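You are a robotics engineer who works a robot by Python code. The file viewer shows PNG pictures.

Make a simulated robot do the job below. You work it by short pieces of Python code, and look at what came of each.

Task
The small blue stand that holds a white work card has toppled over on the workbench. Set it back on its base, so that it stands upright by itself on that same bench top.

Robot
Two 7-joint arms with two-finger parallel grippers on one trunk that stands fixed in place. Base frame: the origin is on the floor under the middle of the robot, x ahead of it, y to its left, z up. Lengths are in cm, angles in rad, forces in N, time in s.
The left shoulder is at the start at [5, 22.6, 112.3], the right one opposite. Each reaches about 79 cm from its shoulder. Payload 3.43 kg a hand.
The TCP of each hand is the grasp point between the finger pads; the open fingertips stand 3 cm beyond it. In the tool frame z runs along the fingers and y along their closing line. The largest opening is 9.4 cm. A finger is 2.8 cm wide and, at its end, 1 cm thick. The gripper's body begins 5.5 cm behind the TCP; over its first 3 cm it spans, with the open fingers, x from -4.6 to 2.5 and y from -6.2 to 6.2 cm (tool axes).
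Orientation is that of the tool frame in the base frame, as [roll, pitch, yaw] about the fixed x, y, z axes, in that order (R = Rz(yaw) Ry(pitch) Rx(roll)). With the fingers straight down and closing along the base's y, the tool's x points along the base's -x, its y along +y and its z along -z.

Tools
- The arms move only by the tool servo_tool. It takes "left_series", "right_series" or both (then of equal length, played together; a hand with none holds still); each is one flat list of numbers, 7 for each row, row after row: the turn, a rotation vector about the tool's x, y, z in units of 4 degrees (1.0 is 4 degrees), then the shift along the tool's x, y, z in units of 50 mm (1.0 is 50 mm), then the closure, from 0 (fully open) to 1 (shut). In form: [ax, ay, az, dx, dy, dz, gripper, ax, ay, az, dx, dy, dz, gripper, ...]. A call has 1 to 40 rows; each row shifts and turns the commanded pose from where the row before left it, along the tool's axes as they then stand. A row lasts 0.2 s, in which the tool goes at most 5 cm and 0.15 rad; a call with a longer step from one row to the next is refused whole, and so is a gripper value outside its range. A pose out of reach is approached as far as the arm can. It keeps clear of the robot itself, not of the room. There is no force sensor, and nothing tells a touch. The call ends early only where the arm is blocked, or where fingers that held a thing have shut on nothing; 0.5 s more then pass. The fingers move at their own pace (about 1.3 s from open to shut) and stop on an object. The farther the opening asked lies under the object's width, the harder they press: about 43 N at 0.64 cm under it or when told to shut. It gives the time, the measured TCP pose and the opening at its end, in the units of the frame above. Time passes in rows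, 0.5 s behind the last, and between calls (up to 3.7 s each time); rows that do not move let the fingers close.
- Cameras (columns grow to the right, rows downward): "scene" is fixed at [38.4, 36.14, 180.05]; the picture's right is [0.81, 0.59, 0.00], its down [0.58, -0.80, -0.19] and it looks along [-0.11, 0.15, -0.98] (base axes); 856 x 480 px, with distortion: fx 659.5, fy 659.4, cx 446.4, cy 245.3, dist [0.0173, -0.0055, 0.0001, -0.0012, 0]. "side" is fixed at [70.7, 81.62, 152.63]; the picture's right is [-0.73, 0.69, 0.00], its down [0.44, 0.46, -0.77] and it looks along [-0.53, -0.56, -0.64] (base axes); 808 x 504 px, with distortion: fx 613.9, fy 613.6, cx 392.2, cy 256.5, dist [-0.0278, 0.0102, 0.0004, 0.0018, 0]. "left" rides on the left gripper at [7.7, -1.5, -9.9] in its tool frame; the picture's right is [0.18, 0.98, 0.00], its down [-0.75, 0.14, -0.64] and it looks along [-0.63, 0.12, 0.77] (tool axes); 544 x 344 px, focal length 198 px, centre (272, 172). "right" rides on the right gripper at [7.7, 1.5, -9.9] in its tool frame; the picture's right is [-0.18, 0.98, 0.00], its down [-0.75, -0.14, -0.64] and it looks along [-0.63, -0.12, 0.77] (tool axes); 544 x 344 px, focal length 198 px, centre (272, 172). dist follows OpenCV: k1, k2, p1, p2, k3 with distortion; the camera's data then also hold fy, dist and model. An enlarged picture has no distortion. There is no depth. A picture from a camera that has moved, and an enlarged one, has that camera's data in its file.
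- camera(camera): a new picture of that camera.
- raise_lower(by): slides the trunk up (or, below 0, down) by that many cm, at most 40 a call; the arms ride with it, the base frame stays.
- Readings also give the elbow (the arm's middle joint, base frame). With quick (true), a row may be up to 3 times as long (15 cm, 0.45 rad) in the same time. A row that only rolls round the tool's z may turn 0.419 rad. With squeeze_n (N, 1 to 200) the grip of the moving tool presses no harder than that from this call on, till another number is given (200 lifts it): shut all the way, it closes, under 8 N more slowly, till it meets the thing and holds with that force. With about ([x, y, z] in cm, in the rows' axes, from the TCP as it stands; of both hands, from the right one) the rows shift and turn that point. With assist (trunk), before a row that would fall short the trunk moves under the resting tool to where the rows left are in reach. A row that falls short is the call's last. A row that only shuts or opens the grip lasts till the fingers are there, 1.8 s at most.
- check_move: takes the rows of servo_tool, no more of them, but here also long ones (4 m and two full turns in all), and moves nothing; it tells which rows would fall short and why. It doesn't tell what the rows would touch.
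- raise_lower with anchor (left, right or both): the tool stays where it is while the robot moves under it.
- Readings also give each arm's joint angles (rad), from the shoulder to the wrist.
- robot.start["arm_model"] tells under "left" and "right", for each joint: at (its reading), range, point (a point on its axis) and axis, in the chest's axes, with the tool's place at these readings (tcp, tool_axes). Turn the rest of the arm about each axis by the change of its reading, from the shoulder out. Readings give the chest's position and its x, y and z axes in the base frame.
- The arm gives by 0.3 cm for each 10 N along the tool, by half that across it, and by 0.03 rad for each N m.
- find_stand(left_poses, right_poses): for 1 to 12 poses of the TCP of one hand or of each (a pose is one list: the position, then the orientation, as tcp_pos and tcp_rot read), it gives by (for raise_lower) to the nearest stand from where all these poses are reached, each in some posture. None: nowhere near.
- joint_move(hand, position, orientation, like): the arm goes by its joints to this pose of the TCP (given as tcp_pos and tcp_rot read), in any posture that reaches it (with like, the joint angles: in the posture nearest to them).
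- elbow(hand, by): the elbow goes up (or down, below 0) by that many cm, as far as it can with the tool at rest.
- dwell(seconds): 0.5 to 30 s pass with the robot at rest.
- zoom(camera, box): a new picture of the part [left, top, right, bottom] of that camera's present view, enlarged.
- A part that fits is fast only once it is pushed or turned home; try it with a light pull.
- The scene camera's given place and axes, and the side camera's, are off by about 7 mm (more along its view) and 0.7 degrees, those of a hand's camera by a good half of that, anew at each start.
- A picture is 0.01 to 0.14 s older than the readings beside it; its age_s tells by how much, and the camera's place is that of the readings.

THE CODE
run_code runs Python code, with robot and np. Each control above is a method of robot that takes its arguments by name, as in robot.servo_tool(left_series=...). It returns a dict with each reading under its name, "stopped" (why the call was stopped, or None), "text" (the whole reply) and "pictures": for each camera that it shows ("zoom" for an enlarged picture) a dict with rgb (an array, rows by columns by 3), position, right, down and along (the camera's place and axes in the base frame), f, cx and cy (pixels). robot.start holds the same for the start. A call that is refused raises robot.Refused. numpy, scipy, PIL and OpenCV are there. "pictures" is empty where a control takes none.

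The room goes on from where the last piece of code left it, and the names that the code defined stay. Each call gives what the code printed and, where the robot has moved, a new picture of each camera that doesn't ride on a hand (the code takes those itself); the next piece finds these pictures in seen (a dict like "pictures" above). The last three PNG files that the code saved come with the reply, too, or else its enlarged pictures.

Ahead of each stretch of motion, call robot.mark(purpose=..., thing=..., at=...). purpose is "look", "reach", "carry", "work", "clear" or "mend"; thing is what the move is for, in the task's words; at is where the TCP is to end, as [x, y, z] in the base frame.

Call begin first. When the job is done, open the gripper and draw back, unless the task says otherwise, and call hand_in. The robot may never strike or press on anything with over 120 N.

Request:
begin()

```text
The code runs in /workdir/runs/start0.
time_s: 0.0
left_tcp_pos: [33.16, 44.1, 113.37]
left_tcp_rot: [-3.141, -0.001, -3.138]
left_width: 9.4
left_joint angles: [0.136, 1.998, 0.18, 1.78, 2.063, -1.773, 0.272]
left_elbow: [5.45, 49.99, 125.38]
right_tcp_pos: [33.98, 6.92, 120.94]
right_tcp_rot: [3.139, 0.0, -3.14]
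right_width: 9.42
right_joint angles: [2.098, -0.021, -1.258, 1.325, -1.096, 1.95, -1.618]
right_elbow: [31.02, -20.01, 128.17]
trunk travel left (down, up): [-15.1, 11.6]
chest position: [-0.05, -0.05, 112.39]
chest axes: [[1.0, 0.0004, 0.0], [-0.0004, 1.0, 0.0], [0.0, 0.0, 1.0]]
at 0 s; pictures: scene, side
```

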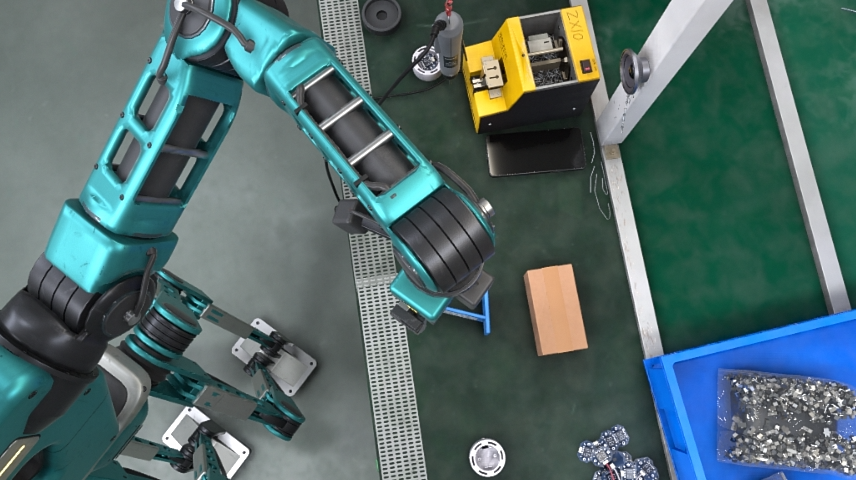

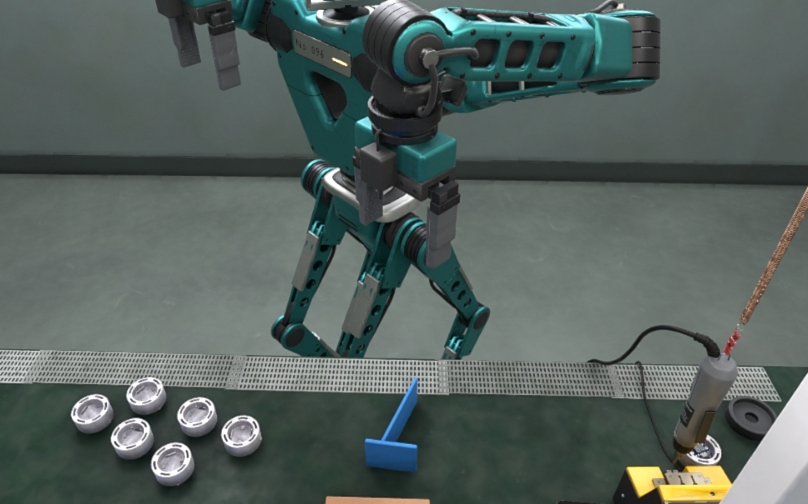

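```python
from PIL import Image
print(robot.start.keys())
for k,v in robot.start.items():
    if k not in('pictures',): print(k,v)
z1=robot.zoom(camera='side',box=[330,360,470,490])
z2=robot.zoom(camera='scene',box=[410,250,540,360])
l=robot.camera(camera='left')
for n,p in (('z1',z1['pictures']['zoom']),('z2',z2['pictures']['zoom']),('l',l['pictures']['left'])):
    im=Image.fromarray(p['rgb']); 
    if n=='l': im=im.resize((1088,688))
    im.save(n+'.png'); print(n,{k:v for k,v in p.items() if k!='rgb'},p['rgb'].shape)
```

```text
dict_keys(['stopped', 'text', 'time_s', 'left_tcp_pos', 'left_tcp_rot', 'left_width', 'left_joint angles', 'left_elbow', 'right_tcp_pos', 'right_tcp_rot', 'right_width', 'right_joint angles', 'right_elbow', 'trunk travel left (down, up)', 'chest position', 'chest axes', 'pictures', 'arm_model'])
stopped None
text time_s: 0.0
left_tcp_pos: [33.16, 44.1, 113.37]
left_tcp_rot: [-3.141, -0.001, -3.138]
left_width: 9.4
left_joint angles: [0.136, 1.998, 0.18, 1.78, 2.063, -1.773, 0.272]
left_elbow: [5.45, 49.99, 125.38]
right_tcp_pos: [33.98, 6.92, 120.94]
right_tcp_rot: [3.139, 0.0, -3.14]
right_width: 9.42
right_joint angles: [2.098, -0.021, -1.258, 1.325, -1.096, 1.95, -1.618]
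right_elbow: [31.02, -20.01, 128.17]
trunk travel left (down, up): [-15.1, 11.6]
chest position: [-0.05, -0.05, 112.39]
chest axes: [[1.0, 0.0004, 0.0], [-0.0004, 1.0, 0.0], [0.0, 0.0, 1.0]]
time_s 0.0
left_tcp_pos [33.16, 44.1, 113.37]
left_tcp_rot [-3.141, -0.001, -3.138]
left_width 9.4
left_joint angles [0.136, 1.998, 0.18, 1.78, 2.063, -1.773, 0.272]
left_elbow [5.45, 49.99, 125.38]
right_tcp_pos [33.98, 6.92, 120.94]
right_tcp_rot [3.139, 0.0, -3.14]
right_width 9.42
right_joint angles [2.098, -0.021, -1.258, 1.325, -1.096, 1.95, -1.618]
right_elbow [31.02, -20.01, 128.17]
trunk travel left (down, up) [-15.1, 11.6]
chest position [-0.05, -0.05, 112.39]
chest axes [[1.0, 0.0004, 0.0], [-0.0004, 1.0, 0.0], [0.0, 0.0, 1.0]]
arm_model {'left': {'at': [0.13631, 1.99858, 0.17907, 1.78093, 2.06333, -1.7736, 0.27262], 'range': [[-1.15192, 2.96706], [-0.40143, 2.56563], [-2.56563, 2.56563], [0.03491, 2.51327], [-2.86234, 2.86234], [-2.00713, 2.00713], [-3.00197, 3.00197]], 'point': [[5.0, 16.12, 0.0], [5.0, 22.56, 0.0], [4.49, 30.86, 3.75], [5.19, 50.06, 13.07], [14.36, 49.34, 15.9], [33.22, 44.1, 19.94], [33.23, 44.1, 14.44]], 'axis': [[0.0, -1.0, 0.0], [0.9907, 0.0, 0.1359], [0.0564, -0.9099, -0.4109], [0.2981, 0.4081, -0.8629], [-0.9437, 0.262, -0.2021], [-0.2675, -0.9636, -0.0002], [-0.0007, 0.0, 1.0]], 'slides': [False, False, False, False, False, False, False], 'tcp': [33.24, 44.1, 0.94], 'tool_axes': [[-1.0, -0.0018, -0.0007], [-0.0018, 1.0, 0.0], [0.0007, 0.0, -1.0]]}, 'right': {'at': [2.09754, -0.02129, -1.25873, 1.3247, -1.09537, 1.94883, -1.61844], 'range': [[-1.15192, 2.96706], [-0.40143, 2.56563], [-2.56563, 2.56563], [0.03491, 2.51327], [-2.86234, 2.86234], [-2.00713, 2.00713], [-3.00197, 3.00197]], 'point': [[5.0, -16.12, 0.0], [5.0, -22.56, 0.0], [12.88, -22.37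, 4.58], [30.91, -20.01, 15.78], [33.08, -11.71, 20.11], [33.96, 6.85, 27.51], [33.96, 6.85, 22.01]], 'axis': [[0.0, -1.0, 0.0], [0.5027, 0.0, -0.8644], [0.8642, 0.0213, 0.5026], [-0.4728, -0.307, 0.826], [0.0438, 0.928, 0.37], [-0.9989, 0.0472, -0.0001], [0.0001, 0.0009, -1.0]], 'slides': [False, False, False, False, False, False, False], 'tcp': [33.96, 6.86, 8.51], 'tool_axes': [[-1.0, -0.0005, -0.0001], [-0.0005, 1.0, 0.0009], [0.0001, 0.0009, -1.0]]}}
z1 {'position': array([ 70.7 ,  81.62, 152.63]), 'right': array([-0.7275,  0.6861,  0.    ]), 'down': array([ 0.4373,  0.4637, -0.7705]), 'along': array([-0.5287, -0.5606, -0.6374]), 'f': 2374.5, 'cx': 374.5, 'cy': -400.7, 'age_s': 0.043} (507, 808, 3)
z2 {'position': array([ 38.4 ,  36.14, 180.05]), 'right': array([0.81  , 0.5864, 0.    ]), 'down': array([ 0.576 , -0.7956, -0.1878]), 'along': array([-0.1101,  0.1521, -0.9822]), 'f': 2872.2, 'cx': 303.3, 'cy': -20.4, 'age_s': 0.034} (479, 856, 3)
l {'position': array([ 25.43,  42.68, 123.3 ]), 'right': array([-0.1853,  0.9827, -0.0011]), 'down': array([0.7524, 0.1425, 0.6432]), 'along': array([ 0.6321,  0.1184, -0.7657]), 'f': 198.3, 'cx': 272.0, 'cy': 172.0, 'age_s': 0.026} (344, 544, 3)
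at 0 s; pictures: z1.png, z2.png, l.png
```

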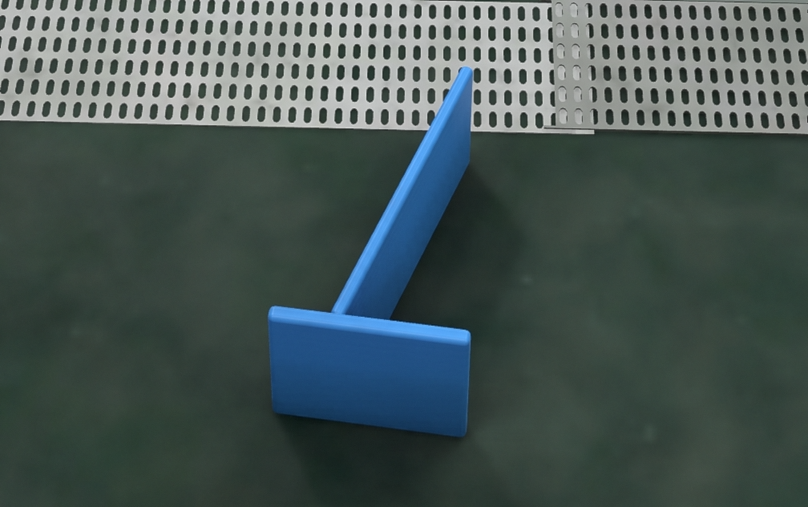

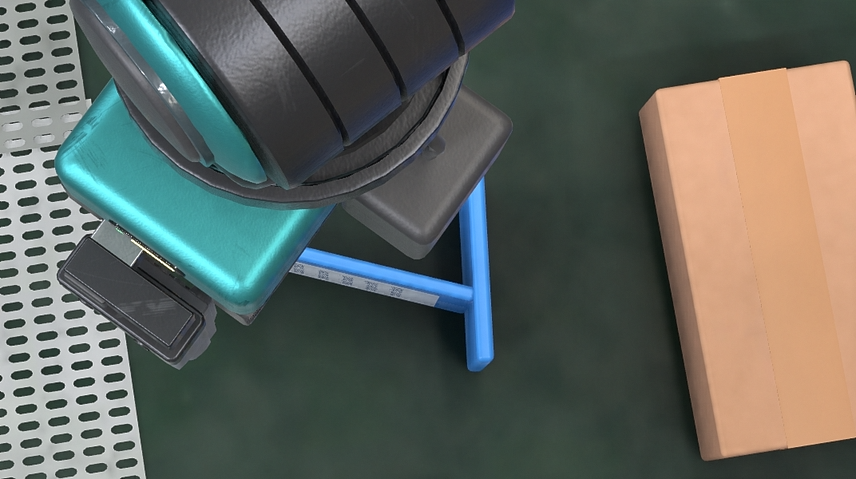

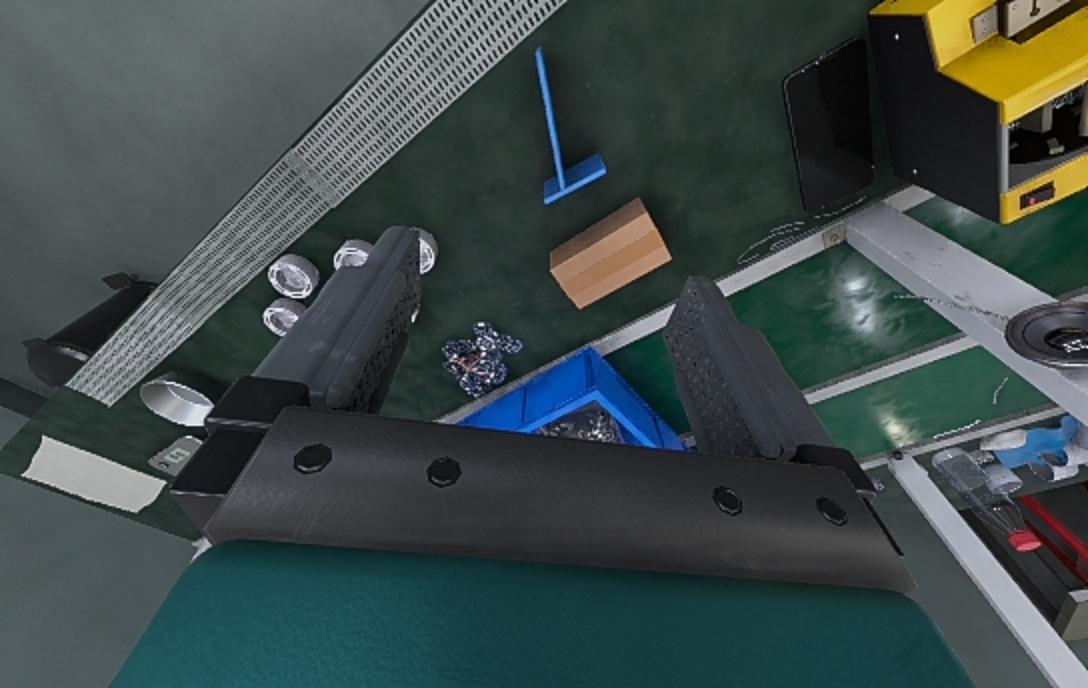

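```python
import pickle
zl=robot.zoom(camera='left',box=[230,10,340,120])['pictures']['zoom']
r=robot.camera(camera='right')['pictures']['right']
P={'side':z1['pictures']['zoom'],'scene':z2['pictures']['zoom'],'l':zl,'r':r}
Image.fromarray(zl['rgb']).save('zl.png'); Image.fromarray(r['rgb']).resize((1088,688)).save('r.png')
for n in ('l','r'): print(n,{k:v for k,v in P[n].items() if k!='rgb'},P[n]['rgb'].shape)
```

```text
l {'position': array([ 25.43,  42.68, 123.3 ]), 'right': array([-0.1853,  0.9827, -0.0011]), 'down': array([0.7524, 0.1425, 0.6432]), 'along': array([ 0.6321,  0.1184, -0.7657]), 'f': 620.1, 'cx': 231.3, 'cy': 506.6, 'age_s': 0.026} (344, 544, 3)
r {'position': array([ 26.24,   8.38, 130.72]), 'right': array([ 1.829e-01,  9.832e-01, -3.000e-04]), 'down': array([ 0.7537, -0.1399,  0.6423]), 'along': array([ 0.6313, -0.1177, -0.7665]), 'f': 198.3, 'cx': 272.0, 'cy': 172.0, 'age_s': 0.033} (344, 544, 3)
at 0 s; pictures: zl.png, r.png
```

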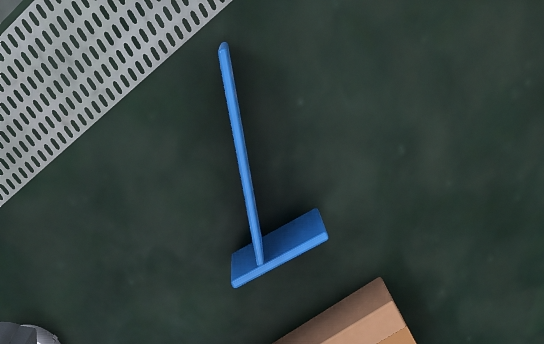

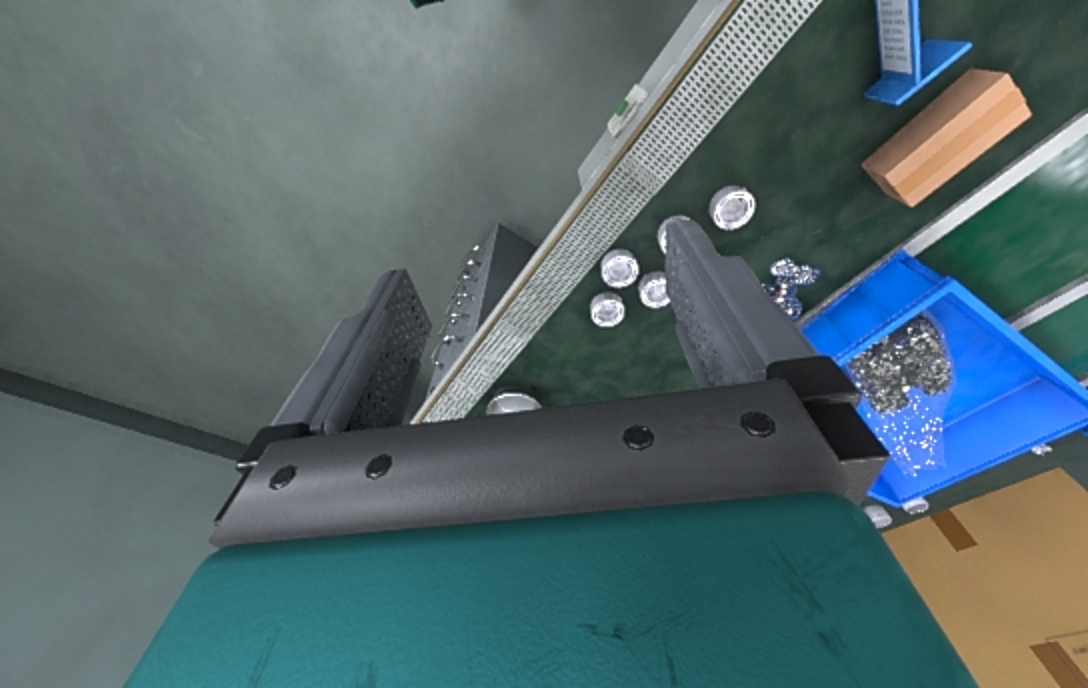

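```python
zr=robot.zoom(camera='right',box=[410,0,510,63])['pictures']['zoom']
P['r']=zr
zl2=robot.zoom(camera='left',box=[255,68,315,106])['pictures']['zoom']
P['l2']=zl2
Image.fromarray(zr['rgb']).resize((1088,688),Image.BICUBIC).save('zr.png')
Image.fromarray(zl['rgb']).resize((1088,688),Image.BICUBIC).save('zl.png')
Image.fromarray(zl2['rgb']).resize((1088,688),Image.BICUBIC).save('zl2.png')
for n in ('l2','r'): print(n,{k:v for k,v in P[n].items() if k!='rgb'},P[n]['rgb'].shape)
```

```text
l2 {'position': array([ 25.43,  42.68, 123.3 ]), 'right': array([-0.1853,  0.9827, -0.0011]), 'down': array([0.7524, 0.1425, 0.6432]), 'along': array([ 0.6321,  0.1184, -0.7657]), 'f': 1795.0, 'cx': 154.3, 'cy': 941.5, 'age_s': 0.026} (344, 544, 3)
r {'position': array([ 26.24,   8.38, 130.72]), 'right': array([ 1.829e-01,  9.832e-01, -3.000e-04]), 'down': array([ 0.7537, -0.1399,  0.6423]), 'along': array([ 0.6313, -0.1177, -0.7665]), 'f': 1078.7, 'cx': -750.7, 'cy': 935.7, 'age_s': 0.033} (344, 544, 3)
at 0 s; pictures: zr.png, zl.png, zl2.png
```

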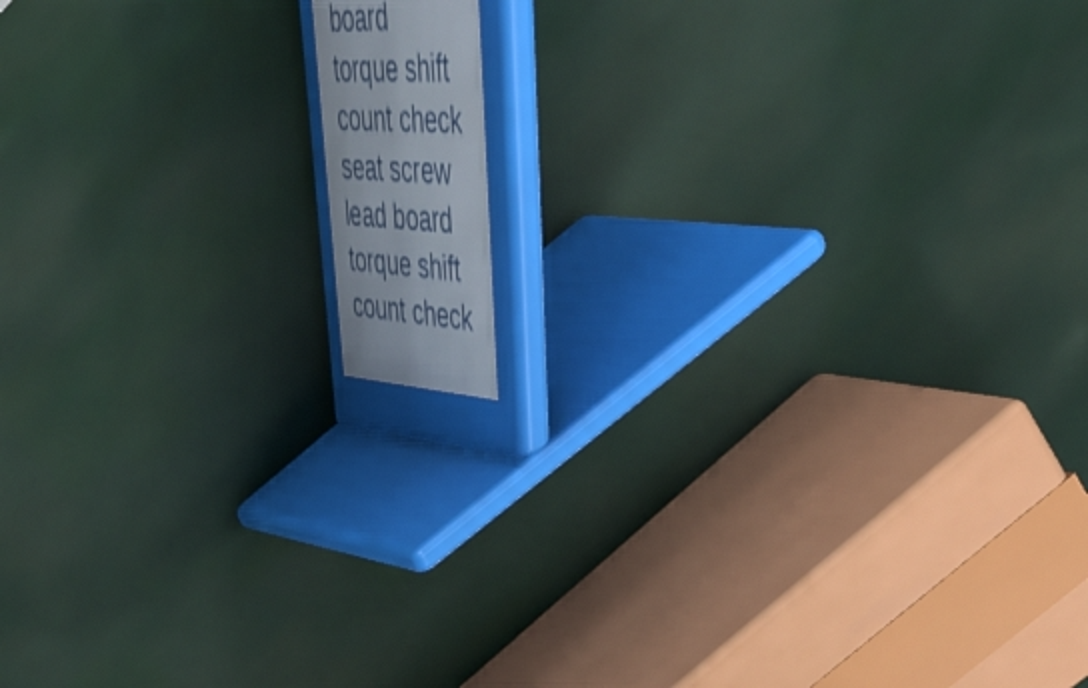

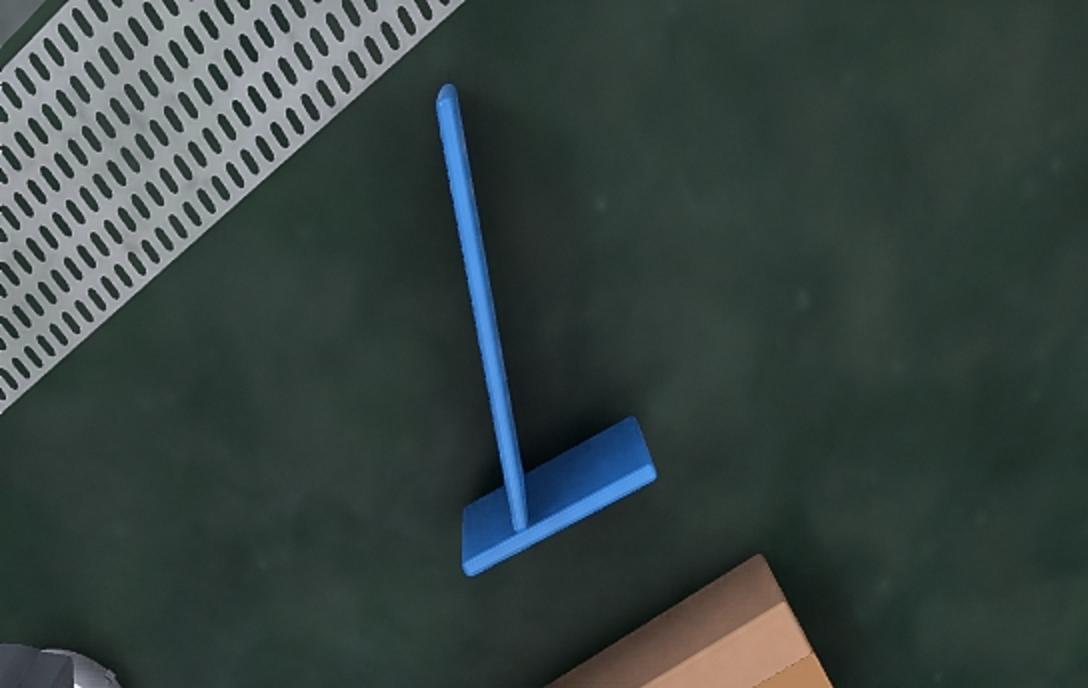

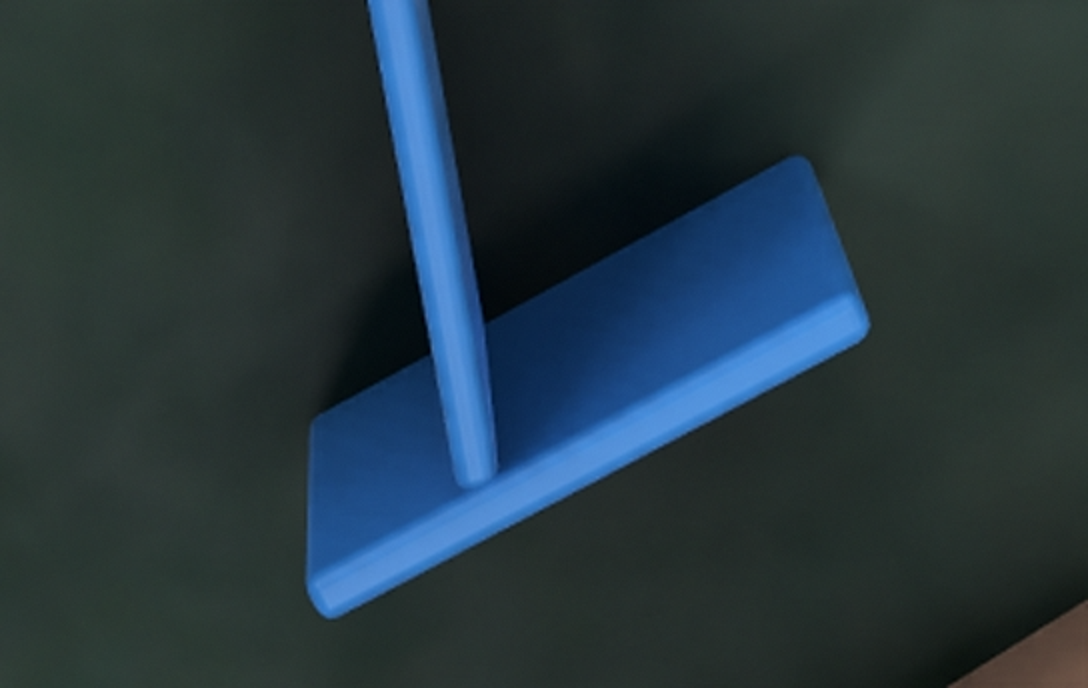

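```python
def ray(p,u,v):
    d=p['along']+p['right']*(u-p['cx'])/p['f']+p['down']*(v-p['cy'])/p['f']
    return np.array(p['position'],float),d/np.linalg.norm(d)
def proj(p,X):
    d=np.asarray(X,float)-p['position']
    z=d@p['along']
    return np.stack([p['cx']+p['f']*(d@p['right'])/z,p['cy']+p['f']*(d@p['down'])/z],-1)
def tri(obs):
    A=np.zeros((3,3));b=np.zeros(3);rs=[]
    for p,u,v in obs:
        o,d=ray(P[p] if isinstance(p,str) else p,u,v);M=np.eye(3)-np.outer(d,d);A+=M;b+=M@o;rs.append((o,M))
    X=np.linalg.solve(A,b)
    return X,[round(float(np.linalg.norm(M@(X-o))),2) for o,M in rs]
np.set_printoptions(precision=3,suppress=True)
pts={'A':[('side',273,312),('scene',482,362),('l2',161,298),('r',211,280)],
'B':[('side',466,335),('l2',427,157),('r',408,120)],
'C':[('side',466,71),('l',223.5,49)],
'D':[('side',275,408),('r',122,259),('l2',158,216)],
'E':[('side',464,431),('r',294,112),('l2',402,86)],
'J':[('scene',470,295),('r',268,222),('l2',238,238)]}
for k,o in pts.items(): print(k,*tri(o))
```

```text
A [40.495 44.766 81.238] [0.21, 0.67, 0.92, 0.29]
B [36.461 50.214 81.247] [0.37, 0.7, 0.45]
C [28.358 42.379 81.853] [0.43, 0.43]
D [40.762 44.994 75.389] [0.37, 0.34, 0.62]
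E [36.492 50.31  75.423] [0.35, 0.42, 0.67]
J [38.845 46.448 80.863] [0.69, 0.3, 0.79]
at 0 s; pictures: none, as the robot has not moved
```

```python
import cv2
from scipy.spatial.transform import Rotation as Rot
from scipy.optimize import least_squares
from scipy.spatial import ConvexHull
def bluemask(rgb):
    a=cv2.GaussianBlur(rgb.astype(np.float32),(0,0),0.8)
    s=a[...,2]-a[...,0]
    m=((s>28)&(a[...,2]>a[...,1]+8)).astype(np.uint8)
    return m
def contour(p,step=4,excl=None,seed=None):
    m=bluemask(p['rgb'])
    n,lab,st,_=cv2.connectedComponentsWithStats(m)
    i=1+np.argmax(st[1:,4]) if seed is None else lab[int(seed[1]),int(seed[0])]
    m=(lab==i).astype(np.uint8)
    M=cv2.resize(m*255,None,fx=4,fy=4,interpolation=cv2.INTER_LINEAR)>127
    cs,_=cv2.findContours(M.astype(np.uint8),cv2.RETR_EXTERNAL,cv2.CHAIN_APPROX_NONE)
    c=(max(cs,key=len)[:,0,:]+0.5)/4
    c=c[::step*4]
    h,w=m.shape
    k=(c[:,0]>3)&(c[:,1]>3)&(c[:,0]<w-3)&(c[:,1]<h-3)
    if excl: k&=~excl(c)
    return c[k]
C={}
C['side']=contour(P['side'],6)
C['l']=contour(P['l'])
C['l2']=contour(P['l2'],6)
C['r']=contour(P['r'],5,excl=lambda c:(c[:,1]<205)&(c[:,0]>152+c[:,1]*0.085)&(c[:,0]<256))
C['scene']=contour(P['scene'],4,seed=(480,300),excl=lambda c:(c[:,0]<312)|((c[:,1]<218)&(c[:,0]<484))|(c[:,1]<185)|((c[:,0]<442)&(c[:,1]>255+(c[:,0]-300)*0.24)&(c[:,1]<271+(c[:,0]-300)*0.24)))
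ims=[]
for k in C:
    im=P[k]['rgb'].copy()
    for u,v in C[k]: cv2.circle(im,(int(u),int(v)),1,(255,0,0),-1)
    ims.append(cv2.resize(im,(640,400)))
ims.append(ims[0]*0)
Image.fromarray(np.vstack([np.hstack(ims[:2]),np.hstack(ims[2:4]),np.hstack(ims[4:])])).save('c.png')
```

```text
at 0 s; pictures: c.png
```

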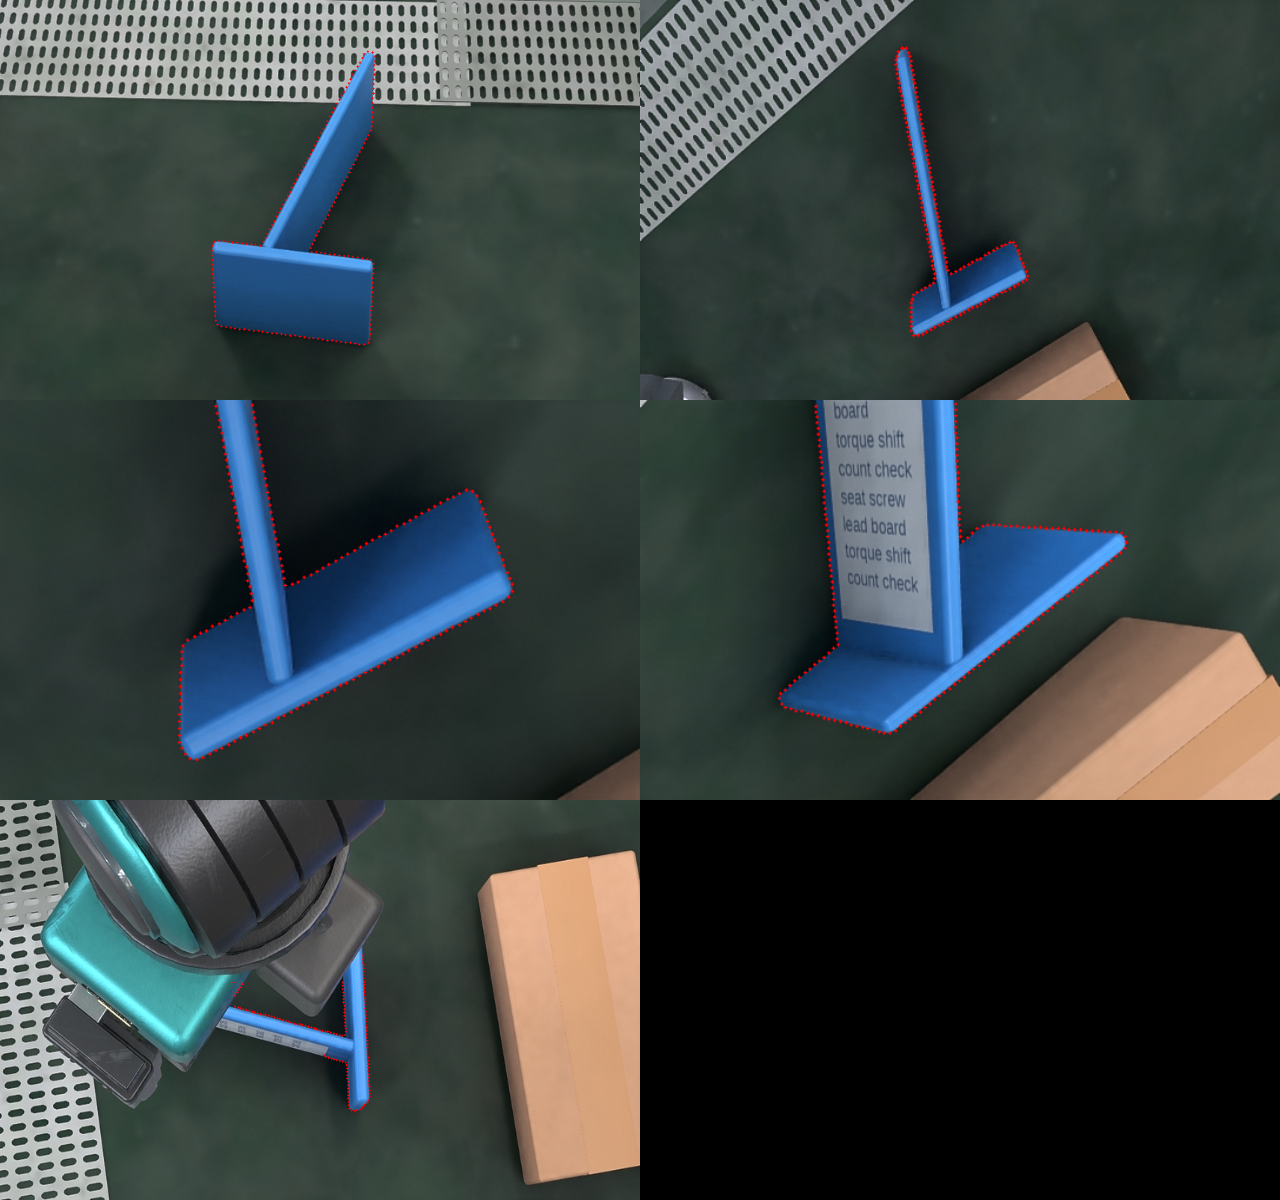

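```python
c=C['scene'];C['scene']=c[~((c[:,0]<345)&(c[:,1]<246))]
import itertools
SG=np.array(list(itertools.product([-1,1],repeat=3)),float)
def corr(p,c):
    q=dict(p);R=np.stack([p['right'],p['down'],p['along']],1)
    q['position']=np.array(p['position'])+R@c[:3]
    R=R@Rot.from_rotvec(c[3:]).as_matrix()
    q['right'],q['down'],q['along']=R.T
    return q
def boxes(sh):
    D,W,T,L,Wp,t,off,lean,rr=sh
    b=SG*(np.array([D,W,T])/2-rr)+[0,0,T/2]
    Rl=Rot.from_rotvec([0,lean,0]).as_matrix()
    pn=(SG*(np.array([t,Wp,L])/2-rr)+[0,0,L/2])@Rl.T+[off,0,T/2]
    return b,pn,rr
def sdist(p,X,rr,c):
    # angular signed distance (px) of contour points from a rounded box, on a virtual camera aimed at it
    o=p['position'];a=X.mean(0)-o;a/=np.linalg.norm(a)
    e1=np.cross(a,p['down']);e1/=np.linalg.norm(e1);e2=np.cross(a,e1);B=np.stack([e1,e2,a],1)
    Y=(X-o)@B;uv=Y[:,:2]/Y[:,2:]
    d=(p['along']+np.outer((c[:,0]-p['cx'])/p['f'],p['right'])+np.outer((c[:,1]-p['cy'])/p['f'],p['down']))@B
    q=d[:,:2]/d[:,2:]
    h=ConvexHull(uv).vertices;A=uv[h];Bb=np.roll(A,-1,0);zA=Y[h,2];zB=np.roll(zA,-1)
    E=Bb-A;w=q[:,None]-A[None]
    s=np.clip((w*E).sum(-1)/(E*E).sum(-1),0,1)
    dd=np.linalg.norm(w-s[...,None]*E,axis=-1)*(zA+(zB-zA)*s)
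    ins=((E[:,0]*w[...,1]-E[:,1]*w[...,0])>0).all(1)
    return np.where(ins,-1,1)*dd.min(1)-rr
R0=np.array([[-0.595,0.804,0],[0,0,-1],[-0.804,-0.595,0]]).T;R0=Rot.from_matrix(R0).as_matrix()
CAM={'side':0,'scene':1,'l':2,'l2':2,'r':3}
sig=np.array([[.45,.45,.8,.008,.008,.008]]*2+[[.25,.25,.4,.0045,.0045,.0045]]*2)
def unpack(x): return x[:3],Rot.from_rotvec(x[3:6]).as_matrix()@R0,x[6:15],x[15:39].reshape(4,6)
def silres(p,t,R,sh,c,bias=0.7):
    b,pn,rr=boxes(sh)
    d=np.minimum(sdist(p,b@R.T+t,rr,c),sdist(p,pn@R.T+t,rr,c))
    pix=((t-p['position'])@p['along'])/p['f']
    return d-bias*pix
def res(x):
    t,R,sh,cc=unpack(x);out=[]
    for k in C: out.append(silres(corr(P[k],cc[CAM[k]]),t,R,sh,C[k])/0.04)
    out.append((cc/sig).ravel());out.append([(sh[8]-0.2)/0.05])
    return np.concatenate(out)
x0=np.r_[38.8,47.7,78.3,0,0,0,7.2,6.4,0.7,11.8,6,0.6,-1.5,0.26,0.2,np.zeros(24)]
s=least_squares(res,x0,x_scale='jac');x=s.x
def report(s):
    t,R,sh,cc=unpack(s.x);sd=np.sqrt(np.diag(np.linalg.pinv(s.jac.T@s.jac)))
    print('t',t,sd[:3]);print(R,sd[3:6]);print('shape',sh,sd[6:15]);print(cc);print('rms',np.sqrt(np.mean(s.fun**2)))
    b,pn,rr=boxes(sh);print('low base',np.sort((b@R.T+t)[:,2])[:4]-rr,'low panel',np.sort((pn@R.T+t)[:,2])[:4]-rr)
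report(s)
```

```text
t [34.804 42.7   95.823] [0.229 0.225 0.4  ]
[[-0.618 -0.002 -0.786]
 [ 0.786 -0.008 -0.618]
 [-0.005 -1.     0.006]] [0.003 0.004 0.003]
shape [ 5.174  4.236  0.456  9.513  4.055  0.386 -0.928  0.265  0.193] [0.05  0.06  0.026 0.096 0.066 0.012 0.011 0.002 0.025]
[[-0.207 -5.719 14.043  0.072  0.     0.012]
 [-1.168  2.74  32.844 -0.016 -0.033 -0.011]
 [-3.647  2.257 -4.924 -0.007 -0.01  -0.01 ]
 [ 3.749  0.394 -3.381 -0.     0.027  0.026]]
rms 2.677174355278477
low base [93.693 93.694 93.719 93.719] low panel [93.803 93.803 93.845 93.845]
at 0 s; pictures: none, as the robot has not moved
```

```python
def silres(p,t,R,sh,c,bias=0.7):
    b,pn,rr=boxes(sh)
    d=np.minimum(sdist(p,b@R.T+t,rr,c),sdist(p,pn@R.T+t,rr,c))
    pix=((t-p['position'])@p['along'])/p['f']
    return d/pix-bias
def rob(r,k=1.0): return np.sign(r)*k*np.sqrt(np.log1p((r/k)**2))
def res(x):
    t,R,sh,cc=unpack(x);out=[]
    for k in C: out.append(rob(silres(corr(P[k],cc[CAM[k]]),t,R,sh,C[k])/SP,2))
    out.append((cc/sig).ravel());out.append([(sh[8]-0.2)/0.05])
    return np.concatenate(out)
x=x0
for SP in (20,5,1.5):
    s=least_squares(res,x,x_scale='jac',max_nfev=60);x=s.x
report(s)
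t,R,sh,cc=unpack(x)
for k in C:
    r=silres(corr(P[k],cc[CAM[k]]),t,R,sh,C[k]);print(k,r.mean(),r.std(),C[k][abs(r)>2])
```

```text
t [38.961 48.227 78.046] [0.267 0.263 0.481]
[[-0.622  0.006 -0.783]
 [ 0.783  0.007 -0.622]
 [ 0.002 -1.    -0.009]] [0.003 0.004 0.003]
shape [ 7.039  6.06   0.619 12.266  5.837  0.528 -1.263  0.279  0.219] [0.06  0.082 0.033 0.105 0.086 0.015 0.014 0.002 0.029]
[[ 0.407  0.296 -0.147 -0.005  0.     0.001]
 [ 0.038 -0.056  0.264  0.005  0.    -0.006]
 [-0.221 -0.054  0.237  0.003 -0.004  0.003]
 [ 0.05   0.105 -0.405 -0.002  0.003  0.002]]
rms 0.86233661715437
low base [75.007 75.008 75.018 75.02 ] low panel [75.022 75.023 75.121 75.121]
side 0.019979098149805523 0.3070450834144714 []
l 0.22538747771255502 0.31907484118059215 []
l2 -0.08387302341896415 0.30804125411303934 []
r -0.010782763141320522 0.2622074522002512 []
scene 5.5043355199654815 11.290788669824973 [[458.125 218.875]
 [458.125 222.875]
 [458.125 226.875]
 [459.125 230.625]
 [459.125 234.625]
 [459.125 238.625]
 [459.125 242.625]
 [460.125 246.375]
 [460.125 250.375]
 [460.125 254.375]
 [460.875 258.125]
 [461.125 262.125]
 [461.125 266.125]
 [461.125 270.125]
 [462.125 273.875]
 [462.125 277.875]
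 [463.625 317.875]
 [464.125 321.875]
 [464.125 325.875]
 [464.125 329.875]
 [464.125 333.875]
 [465.125 337.625]
 [465.125 341.625]
 [465.125 345.625]
 [465.125 349.625]
 [465.125 353.625]
 [465.125 357.625]
 [466.125 361.375]
 [466.125 365.375]
 [467.125 369.125]
 [470.125 371.875]
 [474.125 372.375]
 [477.625 371.875]
 [481.375 370.875]
 [484.875 368.625]
 [487.875 365.375]
 [491.375 362.875]
 [492.875 316.375]
 [492.875 312.375]
 [492.875 308.375]
 [491.875 304.625]
 [491.875 300.625]
 [491.875 296.625]]
at 0 s; pictures: none, as the robot has not moved
```

```python
best=None
for a in np.arange(-0.02,0.021,0.002):
    for b_ in np.arange(-0.02,0.021,0.002):
        r=silres(corr(P['scene'],np.array([0,0,0,a,b_,0])),t,R,sh,C['scene']);e=np.mean(r**2)
        if best is None or e<best[0]:best=(e,a,b_)
print(best)
x[21:27]=[0,0,0,best[1],best[2],0]
for SP in (5,1.5):
    s=least_squares(res,x,x_scale='jac',max_nfev=60);x=s.x
report(s)
t,R,sh,cc=unpack(x)
for k in C:
    r=silres(corr(P[k],cc[CAM[k]]),t,R,sh,C[k]);print(k,r.mean(),r.std(),len(C[k][abs(r)>2]))
W1=robot.zoom(camera='scene',box=[330,0,760,240])['pictures']['zoom']
Image.fromarray(W1['rgb']).save('w1.png')
W2=robot.zoom(camera='left',box=[250,0,544,186])['pictures']['zoom']
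Image.fromarray(W2['rgb']).resize((1088,688)).save('w2.png')
W3=robot.zoom(camera='side',box=[230,60,590,285])['pictures']['zoom']
Image.fromarray(W3['rgb']).save('w3.png')
```

```text
(np.float64(6.555225861559147), np.float64(0.003999999999999979), np.float64(0.009999999999999974))
t [38.885 48.194 78.082] [0.265 0.26  0.472]
[[-0.623  0.005 -0.782]
 [ 0.783  0.007 -0.623]
 [ 0.002 -1.    -0.008]] [0.003 0.003 0.003]
shape [ 7.035  6.054  0.623 12.258  5.84   0.527 -1.262  0.279  0.223] [0.058 0.078 0.026 0.101 0.083 0.015 0.013 0.002 0.027]
[[ 0.436  0.287 -0.06  -0.005  0.     0.   ]
 [ 0.167  0.029  0.192  0.003  0.008 -0.005]
 [-0.223 -0.069  0.21   0.004 -0.004  0.003]
 [ 0.05   0.092 -0.442 -0.001  0.003  0.001]]
rms 0.23247685926386544
low base [75.045 75.046 75.057 75.059] low panel [75.065 75.065 75.155 75.155]
side 0.023681622893991106 0.3062118000977569 0
l 0.22391530063847817 0.3197783658447663 0
l2 -0.08920397993135332 0.3052745811953765 0
r -0.013207043976956599 0.2609950340582426 0
scene 0.022073924927564954 0.33598307847943853 0
at 0 s; pictures: w1.png, w2.png, w3.png
```

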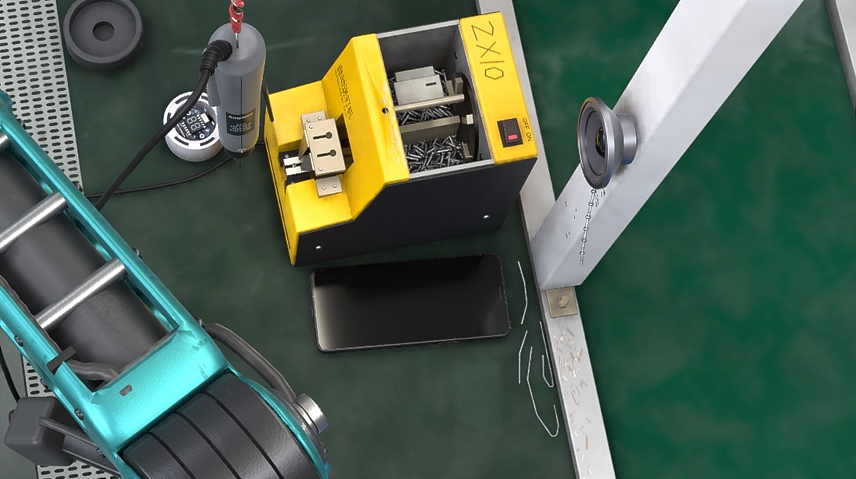

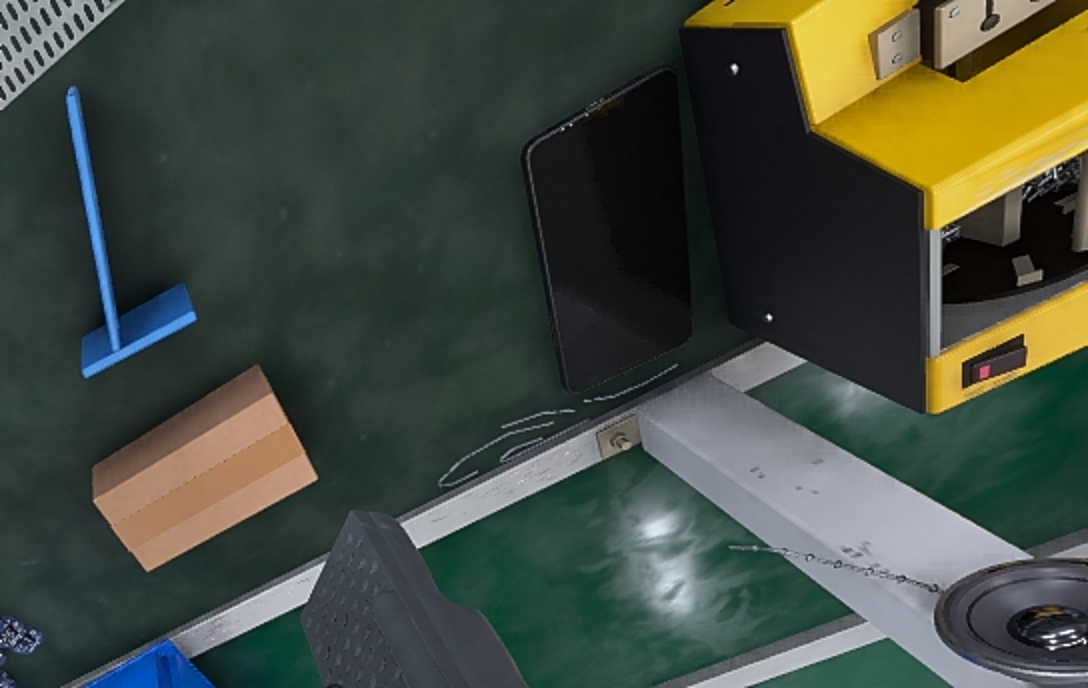

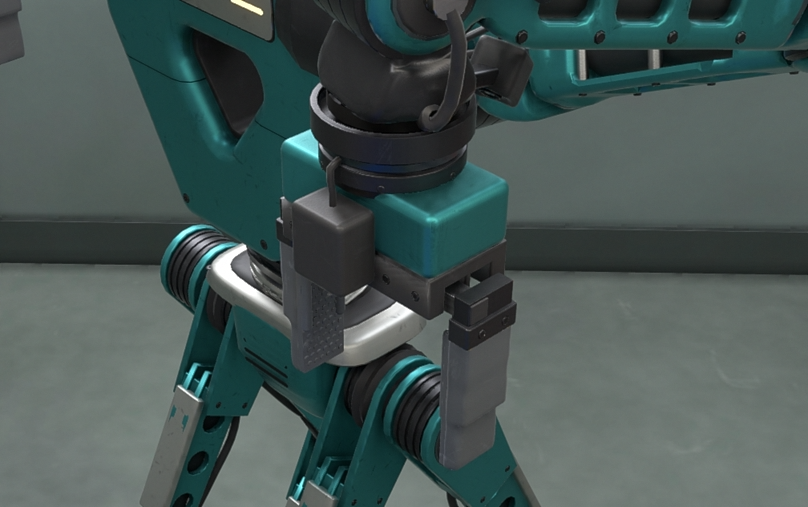

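```python
def Rm(rpy): return Rot.from_euler('xyz',rpy).as_matrix()
def rpy(R): return Rot.from_matrix(R).as_euler('xyz')
def rows_from(p0,R0_,poses):
    out=[];p,Rr=np.array(p0,float),R0_
    for q,Q,g in poses:
        w=Rot.from_matrix(Rr.T@Q).as_rotvec()/np.radians(4);d=Rr.T@(np.array(q)-p)/5
        out+=list(w)+list(d)+[g];p,Rr=np.array(q,float),Q
    return [float(v) for v in out]
def grasp_pose(t,R,sh,theta,s_along=8.5,h=1.25):
    pd=R@[np.sin(sh[7]),0,np.cos(sh[7])];n=R@[np.cos(sh[7]),0,-np.sin(sh[7])];dn=R[:,1]
    p=t+R@[sh[6],0,sh[2]/2]+s_along*pd-h*dn
    z=np.cos(theta)*dn-np.sin(theta)*pd
    return p,np.stack([np.cross(n,z),n,z],1)
def place_pose(t,R,pg,Rg,xy,yaw,zb=75.05):
    a=np.arctan2(R[1,0],R[0,0])+yaw
    Rs=Rot.from_rotvec([0,0,a]).as_matrix()
    return np.r_[xy,zb]+Rs@R.T@(pg-t),Rs@R.T@Rg
st=robot.start;p0=np.array(st['left_tcp_pos']);Rs0=Rm(st['left_tcp_rot'])
for th in (45,):
    pg,Rg=grasp_pose(t,R,sh,np.radians(th));print(pg,rpy(Rg))
    for yaw in (0,45,90,-45,-90):
        pp,Rp=place_pose(t,R,pg,Rg,[33.5,45],np.radians(yaw))
        rows=rows_from(p0,Rs0,[(pg-8*Rg[:,2],Rg,.5),(pg,Rg,.5),(pg+[0,0,5],Rg,1),(pp+[0,0,4],Rp,1),(pp,Rp,1),(pp-9*Rp[:,2],Rp,.5)])
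        r=robot.check_move(left_series=rows);print(th,yaw,pp,Rp[:,2],r['text'])
print({k:v for k,v in r.items() if k!='text'})
```

```text
[31.567 43.751 79.262] [ 3.136  0.793 -2.753]
45 0 [33.804 46.625 83.532] [-0.432 -0.593 -0.68 ] left hand would fall short: row 1 (row 1: joint 4 at its end (1 is at the shoulder); short by 10.0 cm and 0.279 rad; another posture of the arm reaches the last pose; with assist the robot looks for a place from which the rows are in reach)
45 45 [32.566 46.364 83.532] [ 0.114 -0.725 -0.68 ] left hand would fall short: row 1 (row 1: joint 4 at its end (1 is at the shoulder); short by 10.0 cm and 0.279 rad; another posture of the arm reaches the last pose; with assist the robot looks for a place from which the rows are in reach)
45 90 [31.875 45.304 83.532] [ 0.593 -0.432 -0.68 ] left hand would fall short: row 1 (row 1: joint 4 at its end (1 is at the shoulder); short by 10.0 cm and 0.279 rad; another posture of the arm reaches the last pose; with assist the robot looks for a place from which the rows are in reach)
45 -45 [34.864 45.934 83.532] [-0.725 -0.114 -0.68 ] left hand would fall short: row 1 (row 1: joint 4 at its end (1 is at the shoulder); short by 10.0 cm and 0.279 rad; another posture of the arm reaches the last pose; with assist the robot looks for a place from which the rows are in reach)
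45 -90 [35.125 44.696 83.532] [-0.593  0.432 -0.68 ] left hand would fall short: row 1 (row 1: joint 4 at its end (1 is at the shoulder); short by 10.0 cm and 0.279 rad; another posture of the arm reaches the last pose; with assist the robot looks for a place from which the rows are in reach)
{'stopped': None, 'left hand would fall short': 'row 1 (row 1: joint 4 at its end (1 is at the shoulder); short by 10.0 cm and 0.279 rad; another posture of the arm reaches the last pose; with assist the robot looks for a place from which the rows are in reach)', 'pictures': {}}
at 0 s; pictures: scene, side
```

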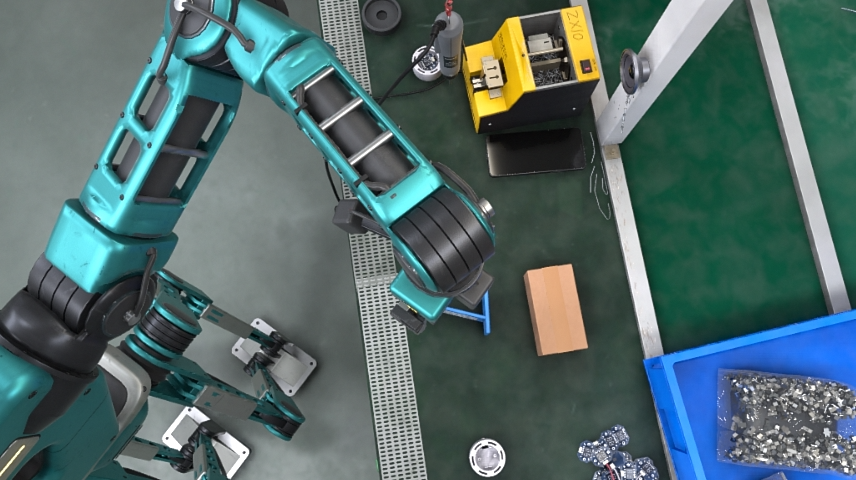

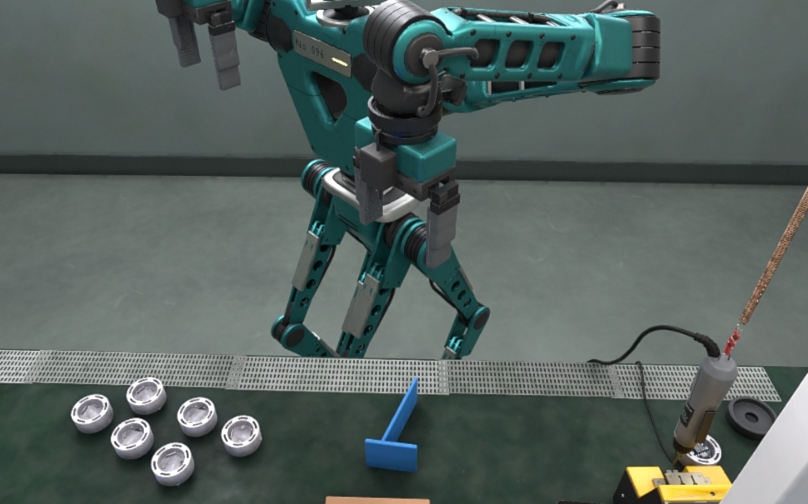

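```python
AM=st['arm_model']['left']
def fk(q,chest=np.array(st['chest position'])):
    T=np.eye(4);pts=[]
    for i in range(7):
        a=np.array(AM['axis'][i]);a/=np.linalg.norm(a);pt=np.array(AM['point'][i])
        pts.append(T[:3,:3]@pt+T[:3,3]+chest)
        Ri=Rot.from_rotvec(a*(q[i]-AM['at'][i])).as_matrix();Ti=np.eye(4);Ti[:3,:3]=Ri;Ti[:3,3]=pt-Ri@pt;T=T@Ti
    return T[:3,:3]@AM['tcp']+T[:3,3]+chest,T[:3,:3]@np.array(AM['tool_axes']).T,np.array(pts)
for q4 in (2.0,2.2,2.3,2.4,2.51):
    q=np.array(AM['at']);q[3]=q4;pts=fk(q)[2];print(q4,np.linalg.norm(pts[5]-pts[1]))
for th in (30,35,40,45):
    pg,Rg=grasp_pose(t,R,sh,np.radians(th))
    print(th,[np.linalg.norm(pg+[0,0,h]-19*Rg[:,2]-pts[1]).round(1) for h in (0,4,8)])
    for yaw in (0,30,60,90,-45,-90):
        pp,Rp=place_pose(t,R,pg,Rg,[33.5,45],np.radians(yaw))
        rows=rows_from(p0,Rs0,[(pg+[0,0,7],Rg,.5),(pg,Rg,.5),(pg+[0,0,5],Rg,1),(pp+[0,0,4],Rp,1),(pp,Rp,1),(pp-6*Rp[:,2]+[0,0,6],Rp,.5)])
        r=robot.check_move(left_series=rows);print('  ',yaw,Rp[:,2],r['text'])
```

```text
2.0 35.6704904990032
2.2 30.688334558876562
2.3 28.079453024887876
2.4 25.400780383465328
2.51 22.381795662419627
30 [np.float64(30.0), np.float64(28.0), np.float64(26.4)]
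   0 [-0.592 -0.647 -0.481] left hand would fall short: row 6 (row 6: joint 3, 6 at its end (1 is at the shoulder); short by 8.3 cm and 0.0 rad; no clear posture reaches the last pose from here; it does with the tool turned by [0.419, -0.227, -0.209] rad about the base axes; with assist the robot looks for a place from which the rows are in reach)
   30 [-0.189 -0.856 -0.481] every row is in reach
   60 [ 0.264 -0.836 -0.481] left hand would fall short: row 5 (row 5: joint 3, 5 at its end (1 is at the shoulder); short by 0.8 cm and 0.0 rad; another posture of the arm reaches the last pose; with assist the robot looks for a place from which the rows are in reach)
   90 [ 0.647 -0.592 -0.481] every row is in reach
   -45 [-0.876 -0.039 -0.481] left hand would fall short: row 6 (row 6: joint 3, 6 at its end (1 is at the shoulder); short by 6.8 cm and 0.0 rad; no clear posture reaches the last pose from here; it does with the tool turned by [0.122, -0.07, -0.209] rad about the base axes; with assist the robot looks for a place from which the rows are in reach)
   -90 [-0.647  0.592 -0.481] every row is in reach
35 [np.float64(29.5), np.float64(27.3), np.float64(25.5)]
   0 [-0.543 -0.634 -0.551] left hand would fall short: row 6 (row 6: joint 3, 6 at its end (1 is at the shoulder); short by 4.1 cm and 0.0 rad; no clear posture reaches the last pose from here; it does with the tool turned by [0.157, -0.192, 0.07] rad about the base axes; with assist the robot looks for a place from which the rows are in reach)
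   30 [-0.153 -0.82  -0.551] every row is in reach
   60 [ 0.278 -0.787 -0.551] every row is in reach
   90 [ 0.634 -0.543 -0.551] every row is in reach
   -45 [-0.832 -0.065 -0.551] left hand would fall short: row 6 (row 6: joint 3, 6 at its end (1 is at the shoulder); short by 3.6 cm and 0.0 rad; another posture of the arm reaches the last pose; with assist the robot looks for a place from which the rows are in reach)
   -90 [-0.634  0.543 -0.551] every row is in reach
40 [np.float64(29.2), np.float64(26.8), np.float64(24.9)]
   0 [-0.489 -0.616 -0.618] left hand would fall short: row 6 (row 6: joint 3, 6 at its end (1 is at the shoulder); short by 0.4 cm and 0.0 rad; another posture of the arm reaches the last pose; with assist the robot looks for a place from which the rows are in reach)
   30 [-0.116 -0.778 -0.618] every row is in reach
   60 [ 0.289 -0.731 -0.618] every row is in reach
   90 [ 0.616 -0.489 -0.618] every row is in reach
   -45 [-0.781 -0.09  -0.618] left hand would fall short: row 6 (row 6: joint 3, 6 at its end (1 is at the shoulder); short by 0.8 cm and 0.0 rad; another posture of the arm reaches the last pose; with assist the robot looks for a place from which the rows are in reach)
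   -90 [-0.616  0.489 -0.618] every row is in reach
45 [np.float64(29.1), np.float64(26.6), np.float64(24.4)]
   0 [-0.432 -0.593 -0.68 ] every row is in reach
   30 [-0.078 -0.729 -0.68 ] every row is in reach
   60 [ 0.297 -0.67  -0.68 ] every row is in reach
   90 [ 0.593 -0.432 -0.68 ] every row is in reach
   -45 [-0.725 -0.114 -0.68 ] every row is in reach
   -90 [-0.593  0.432 -0.68 ] every row is in reach
at 0 s; pictures: scene, side
```

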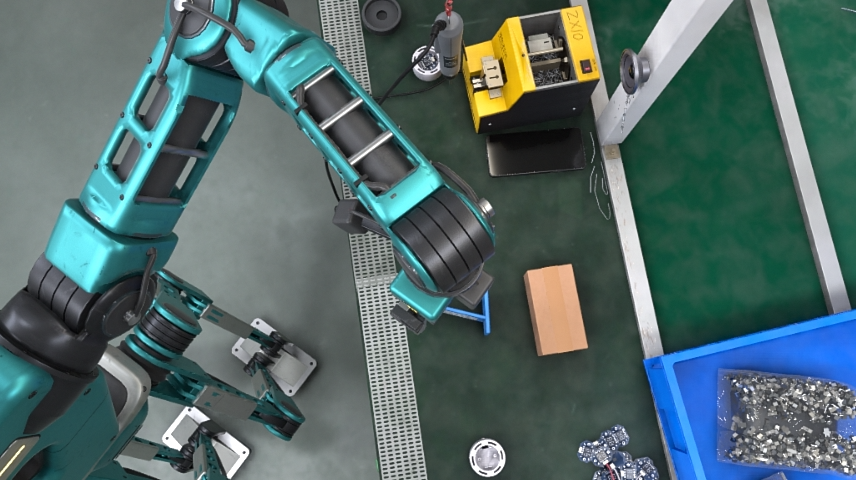

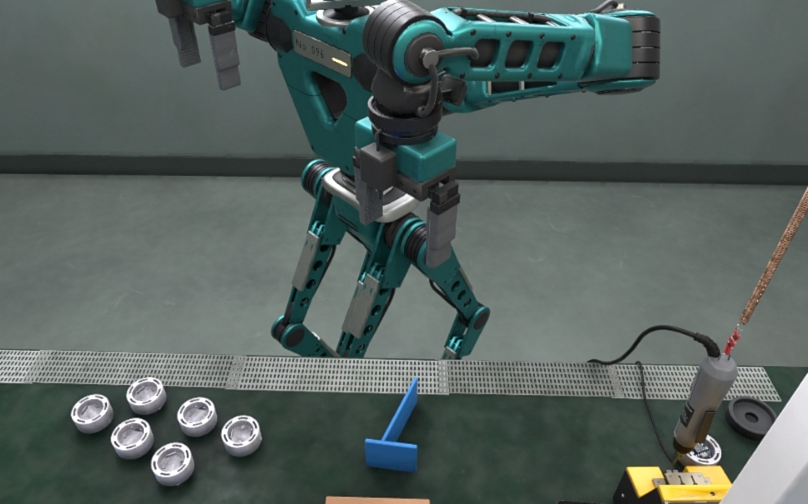

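```python
S0=corr(st['pictures']['scene'],cc[1]);D0=corr(st['pictures']['side'],cc[0]);w1=corr(W1,cc[1]);w2=corr(W2,cc[2]);L0=corr(l['pictures']['left'],cc[2])
sc=corr(P['scene'],cc[1]);sd_=corr(P['side'],cc[0])
print('driver top',tri([(w1,237,30),(D0,727,356)]))
print('post foot',tri([(w1,540,290),(w2,638/2,413/2)]))
print('speaker',tri([(w1,597,142),(w2,1055/2,625/2)]))
print('box',tri([(sc,658,88),(w2,279/2,402/2)]),tri([(sc,848,61),(w2,318/2,479/2)]),tri([(sc,705,461),(w2,94/2,500/2)]))
print('strip',tri([(sc,90,99),(sd_,593,132)]))
print('feeder',tri([(w1,385,182),(w2,925/2,192/2)]))
```

```text
driver top (array([11.909, 74.624, 99.778]), [0.0, 0.0])
post foot (array([38.119, 81.389, 77.133]), [0.05, 0.05])
speaker (array([ 35.753,  80.847, 101.977]), [0.04, 0.04])
box (array([40.098, 56.534, 81.644]), [0.17, 0.17]) (array([45.04 , 61.486, 80.051]), [0.04, 0.04]) (array([48.797, 47.202, 80.724]), [0.27, 0.27])
strip (array([23.601, 45.018, 75.313]), [0.02, 0.02])
feeder (array([24.474, 76.087, 89.556]), [0.05, 0.05])
at 0 s; pictures: none, as the robot has not moved
```

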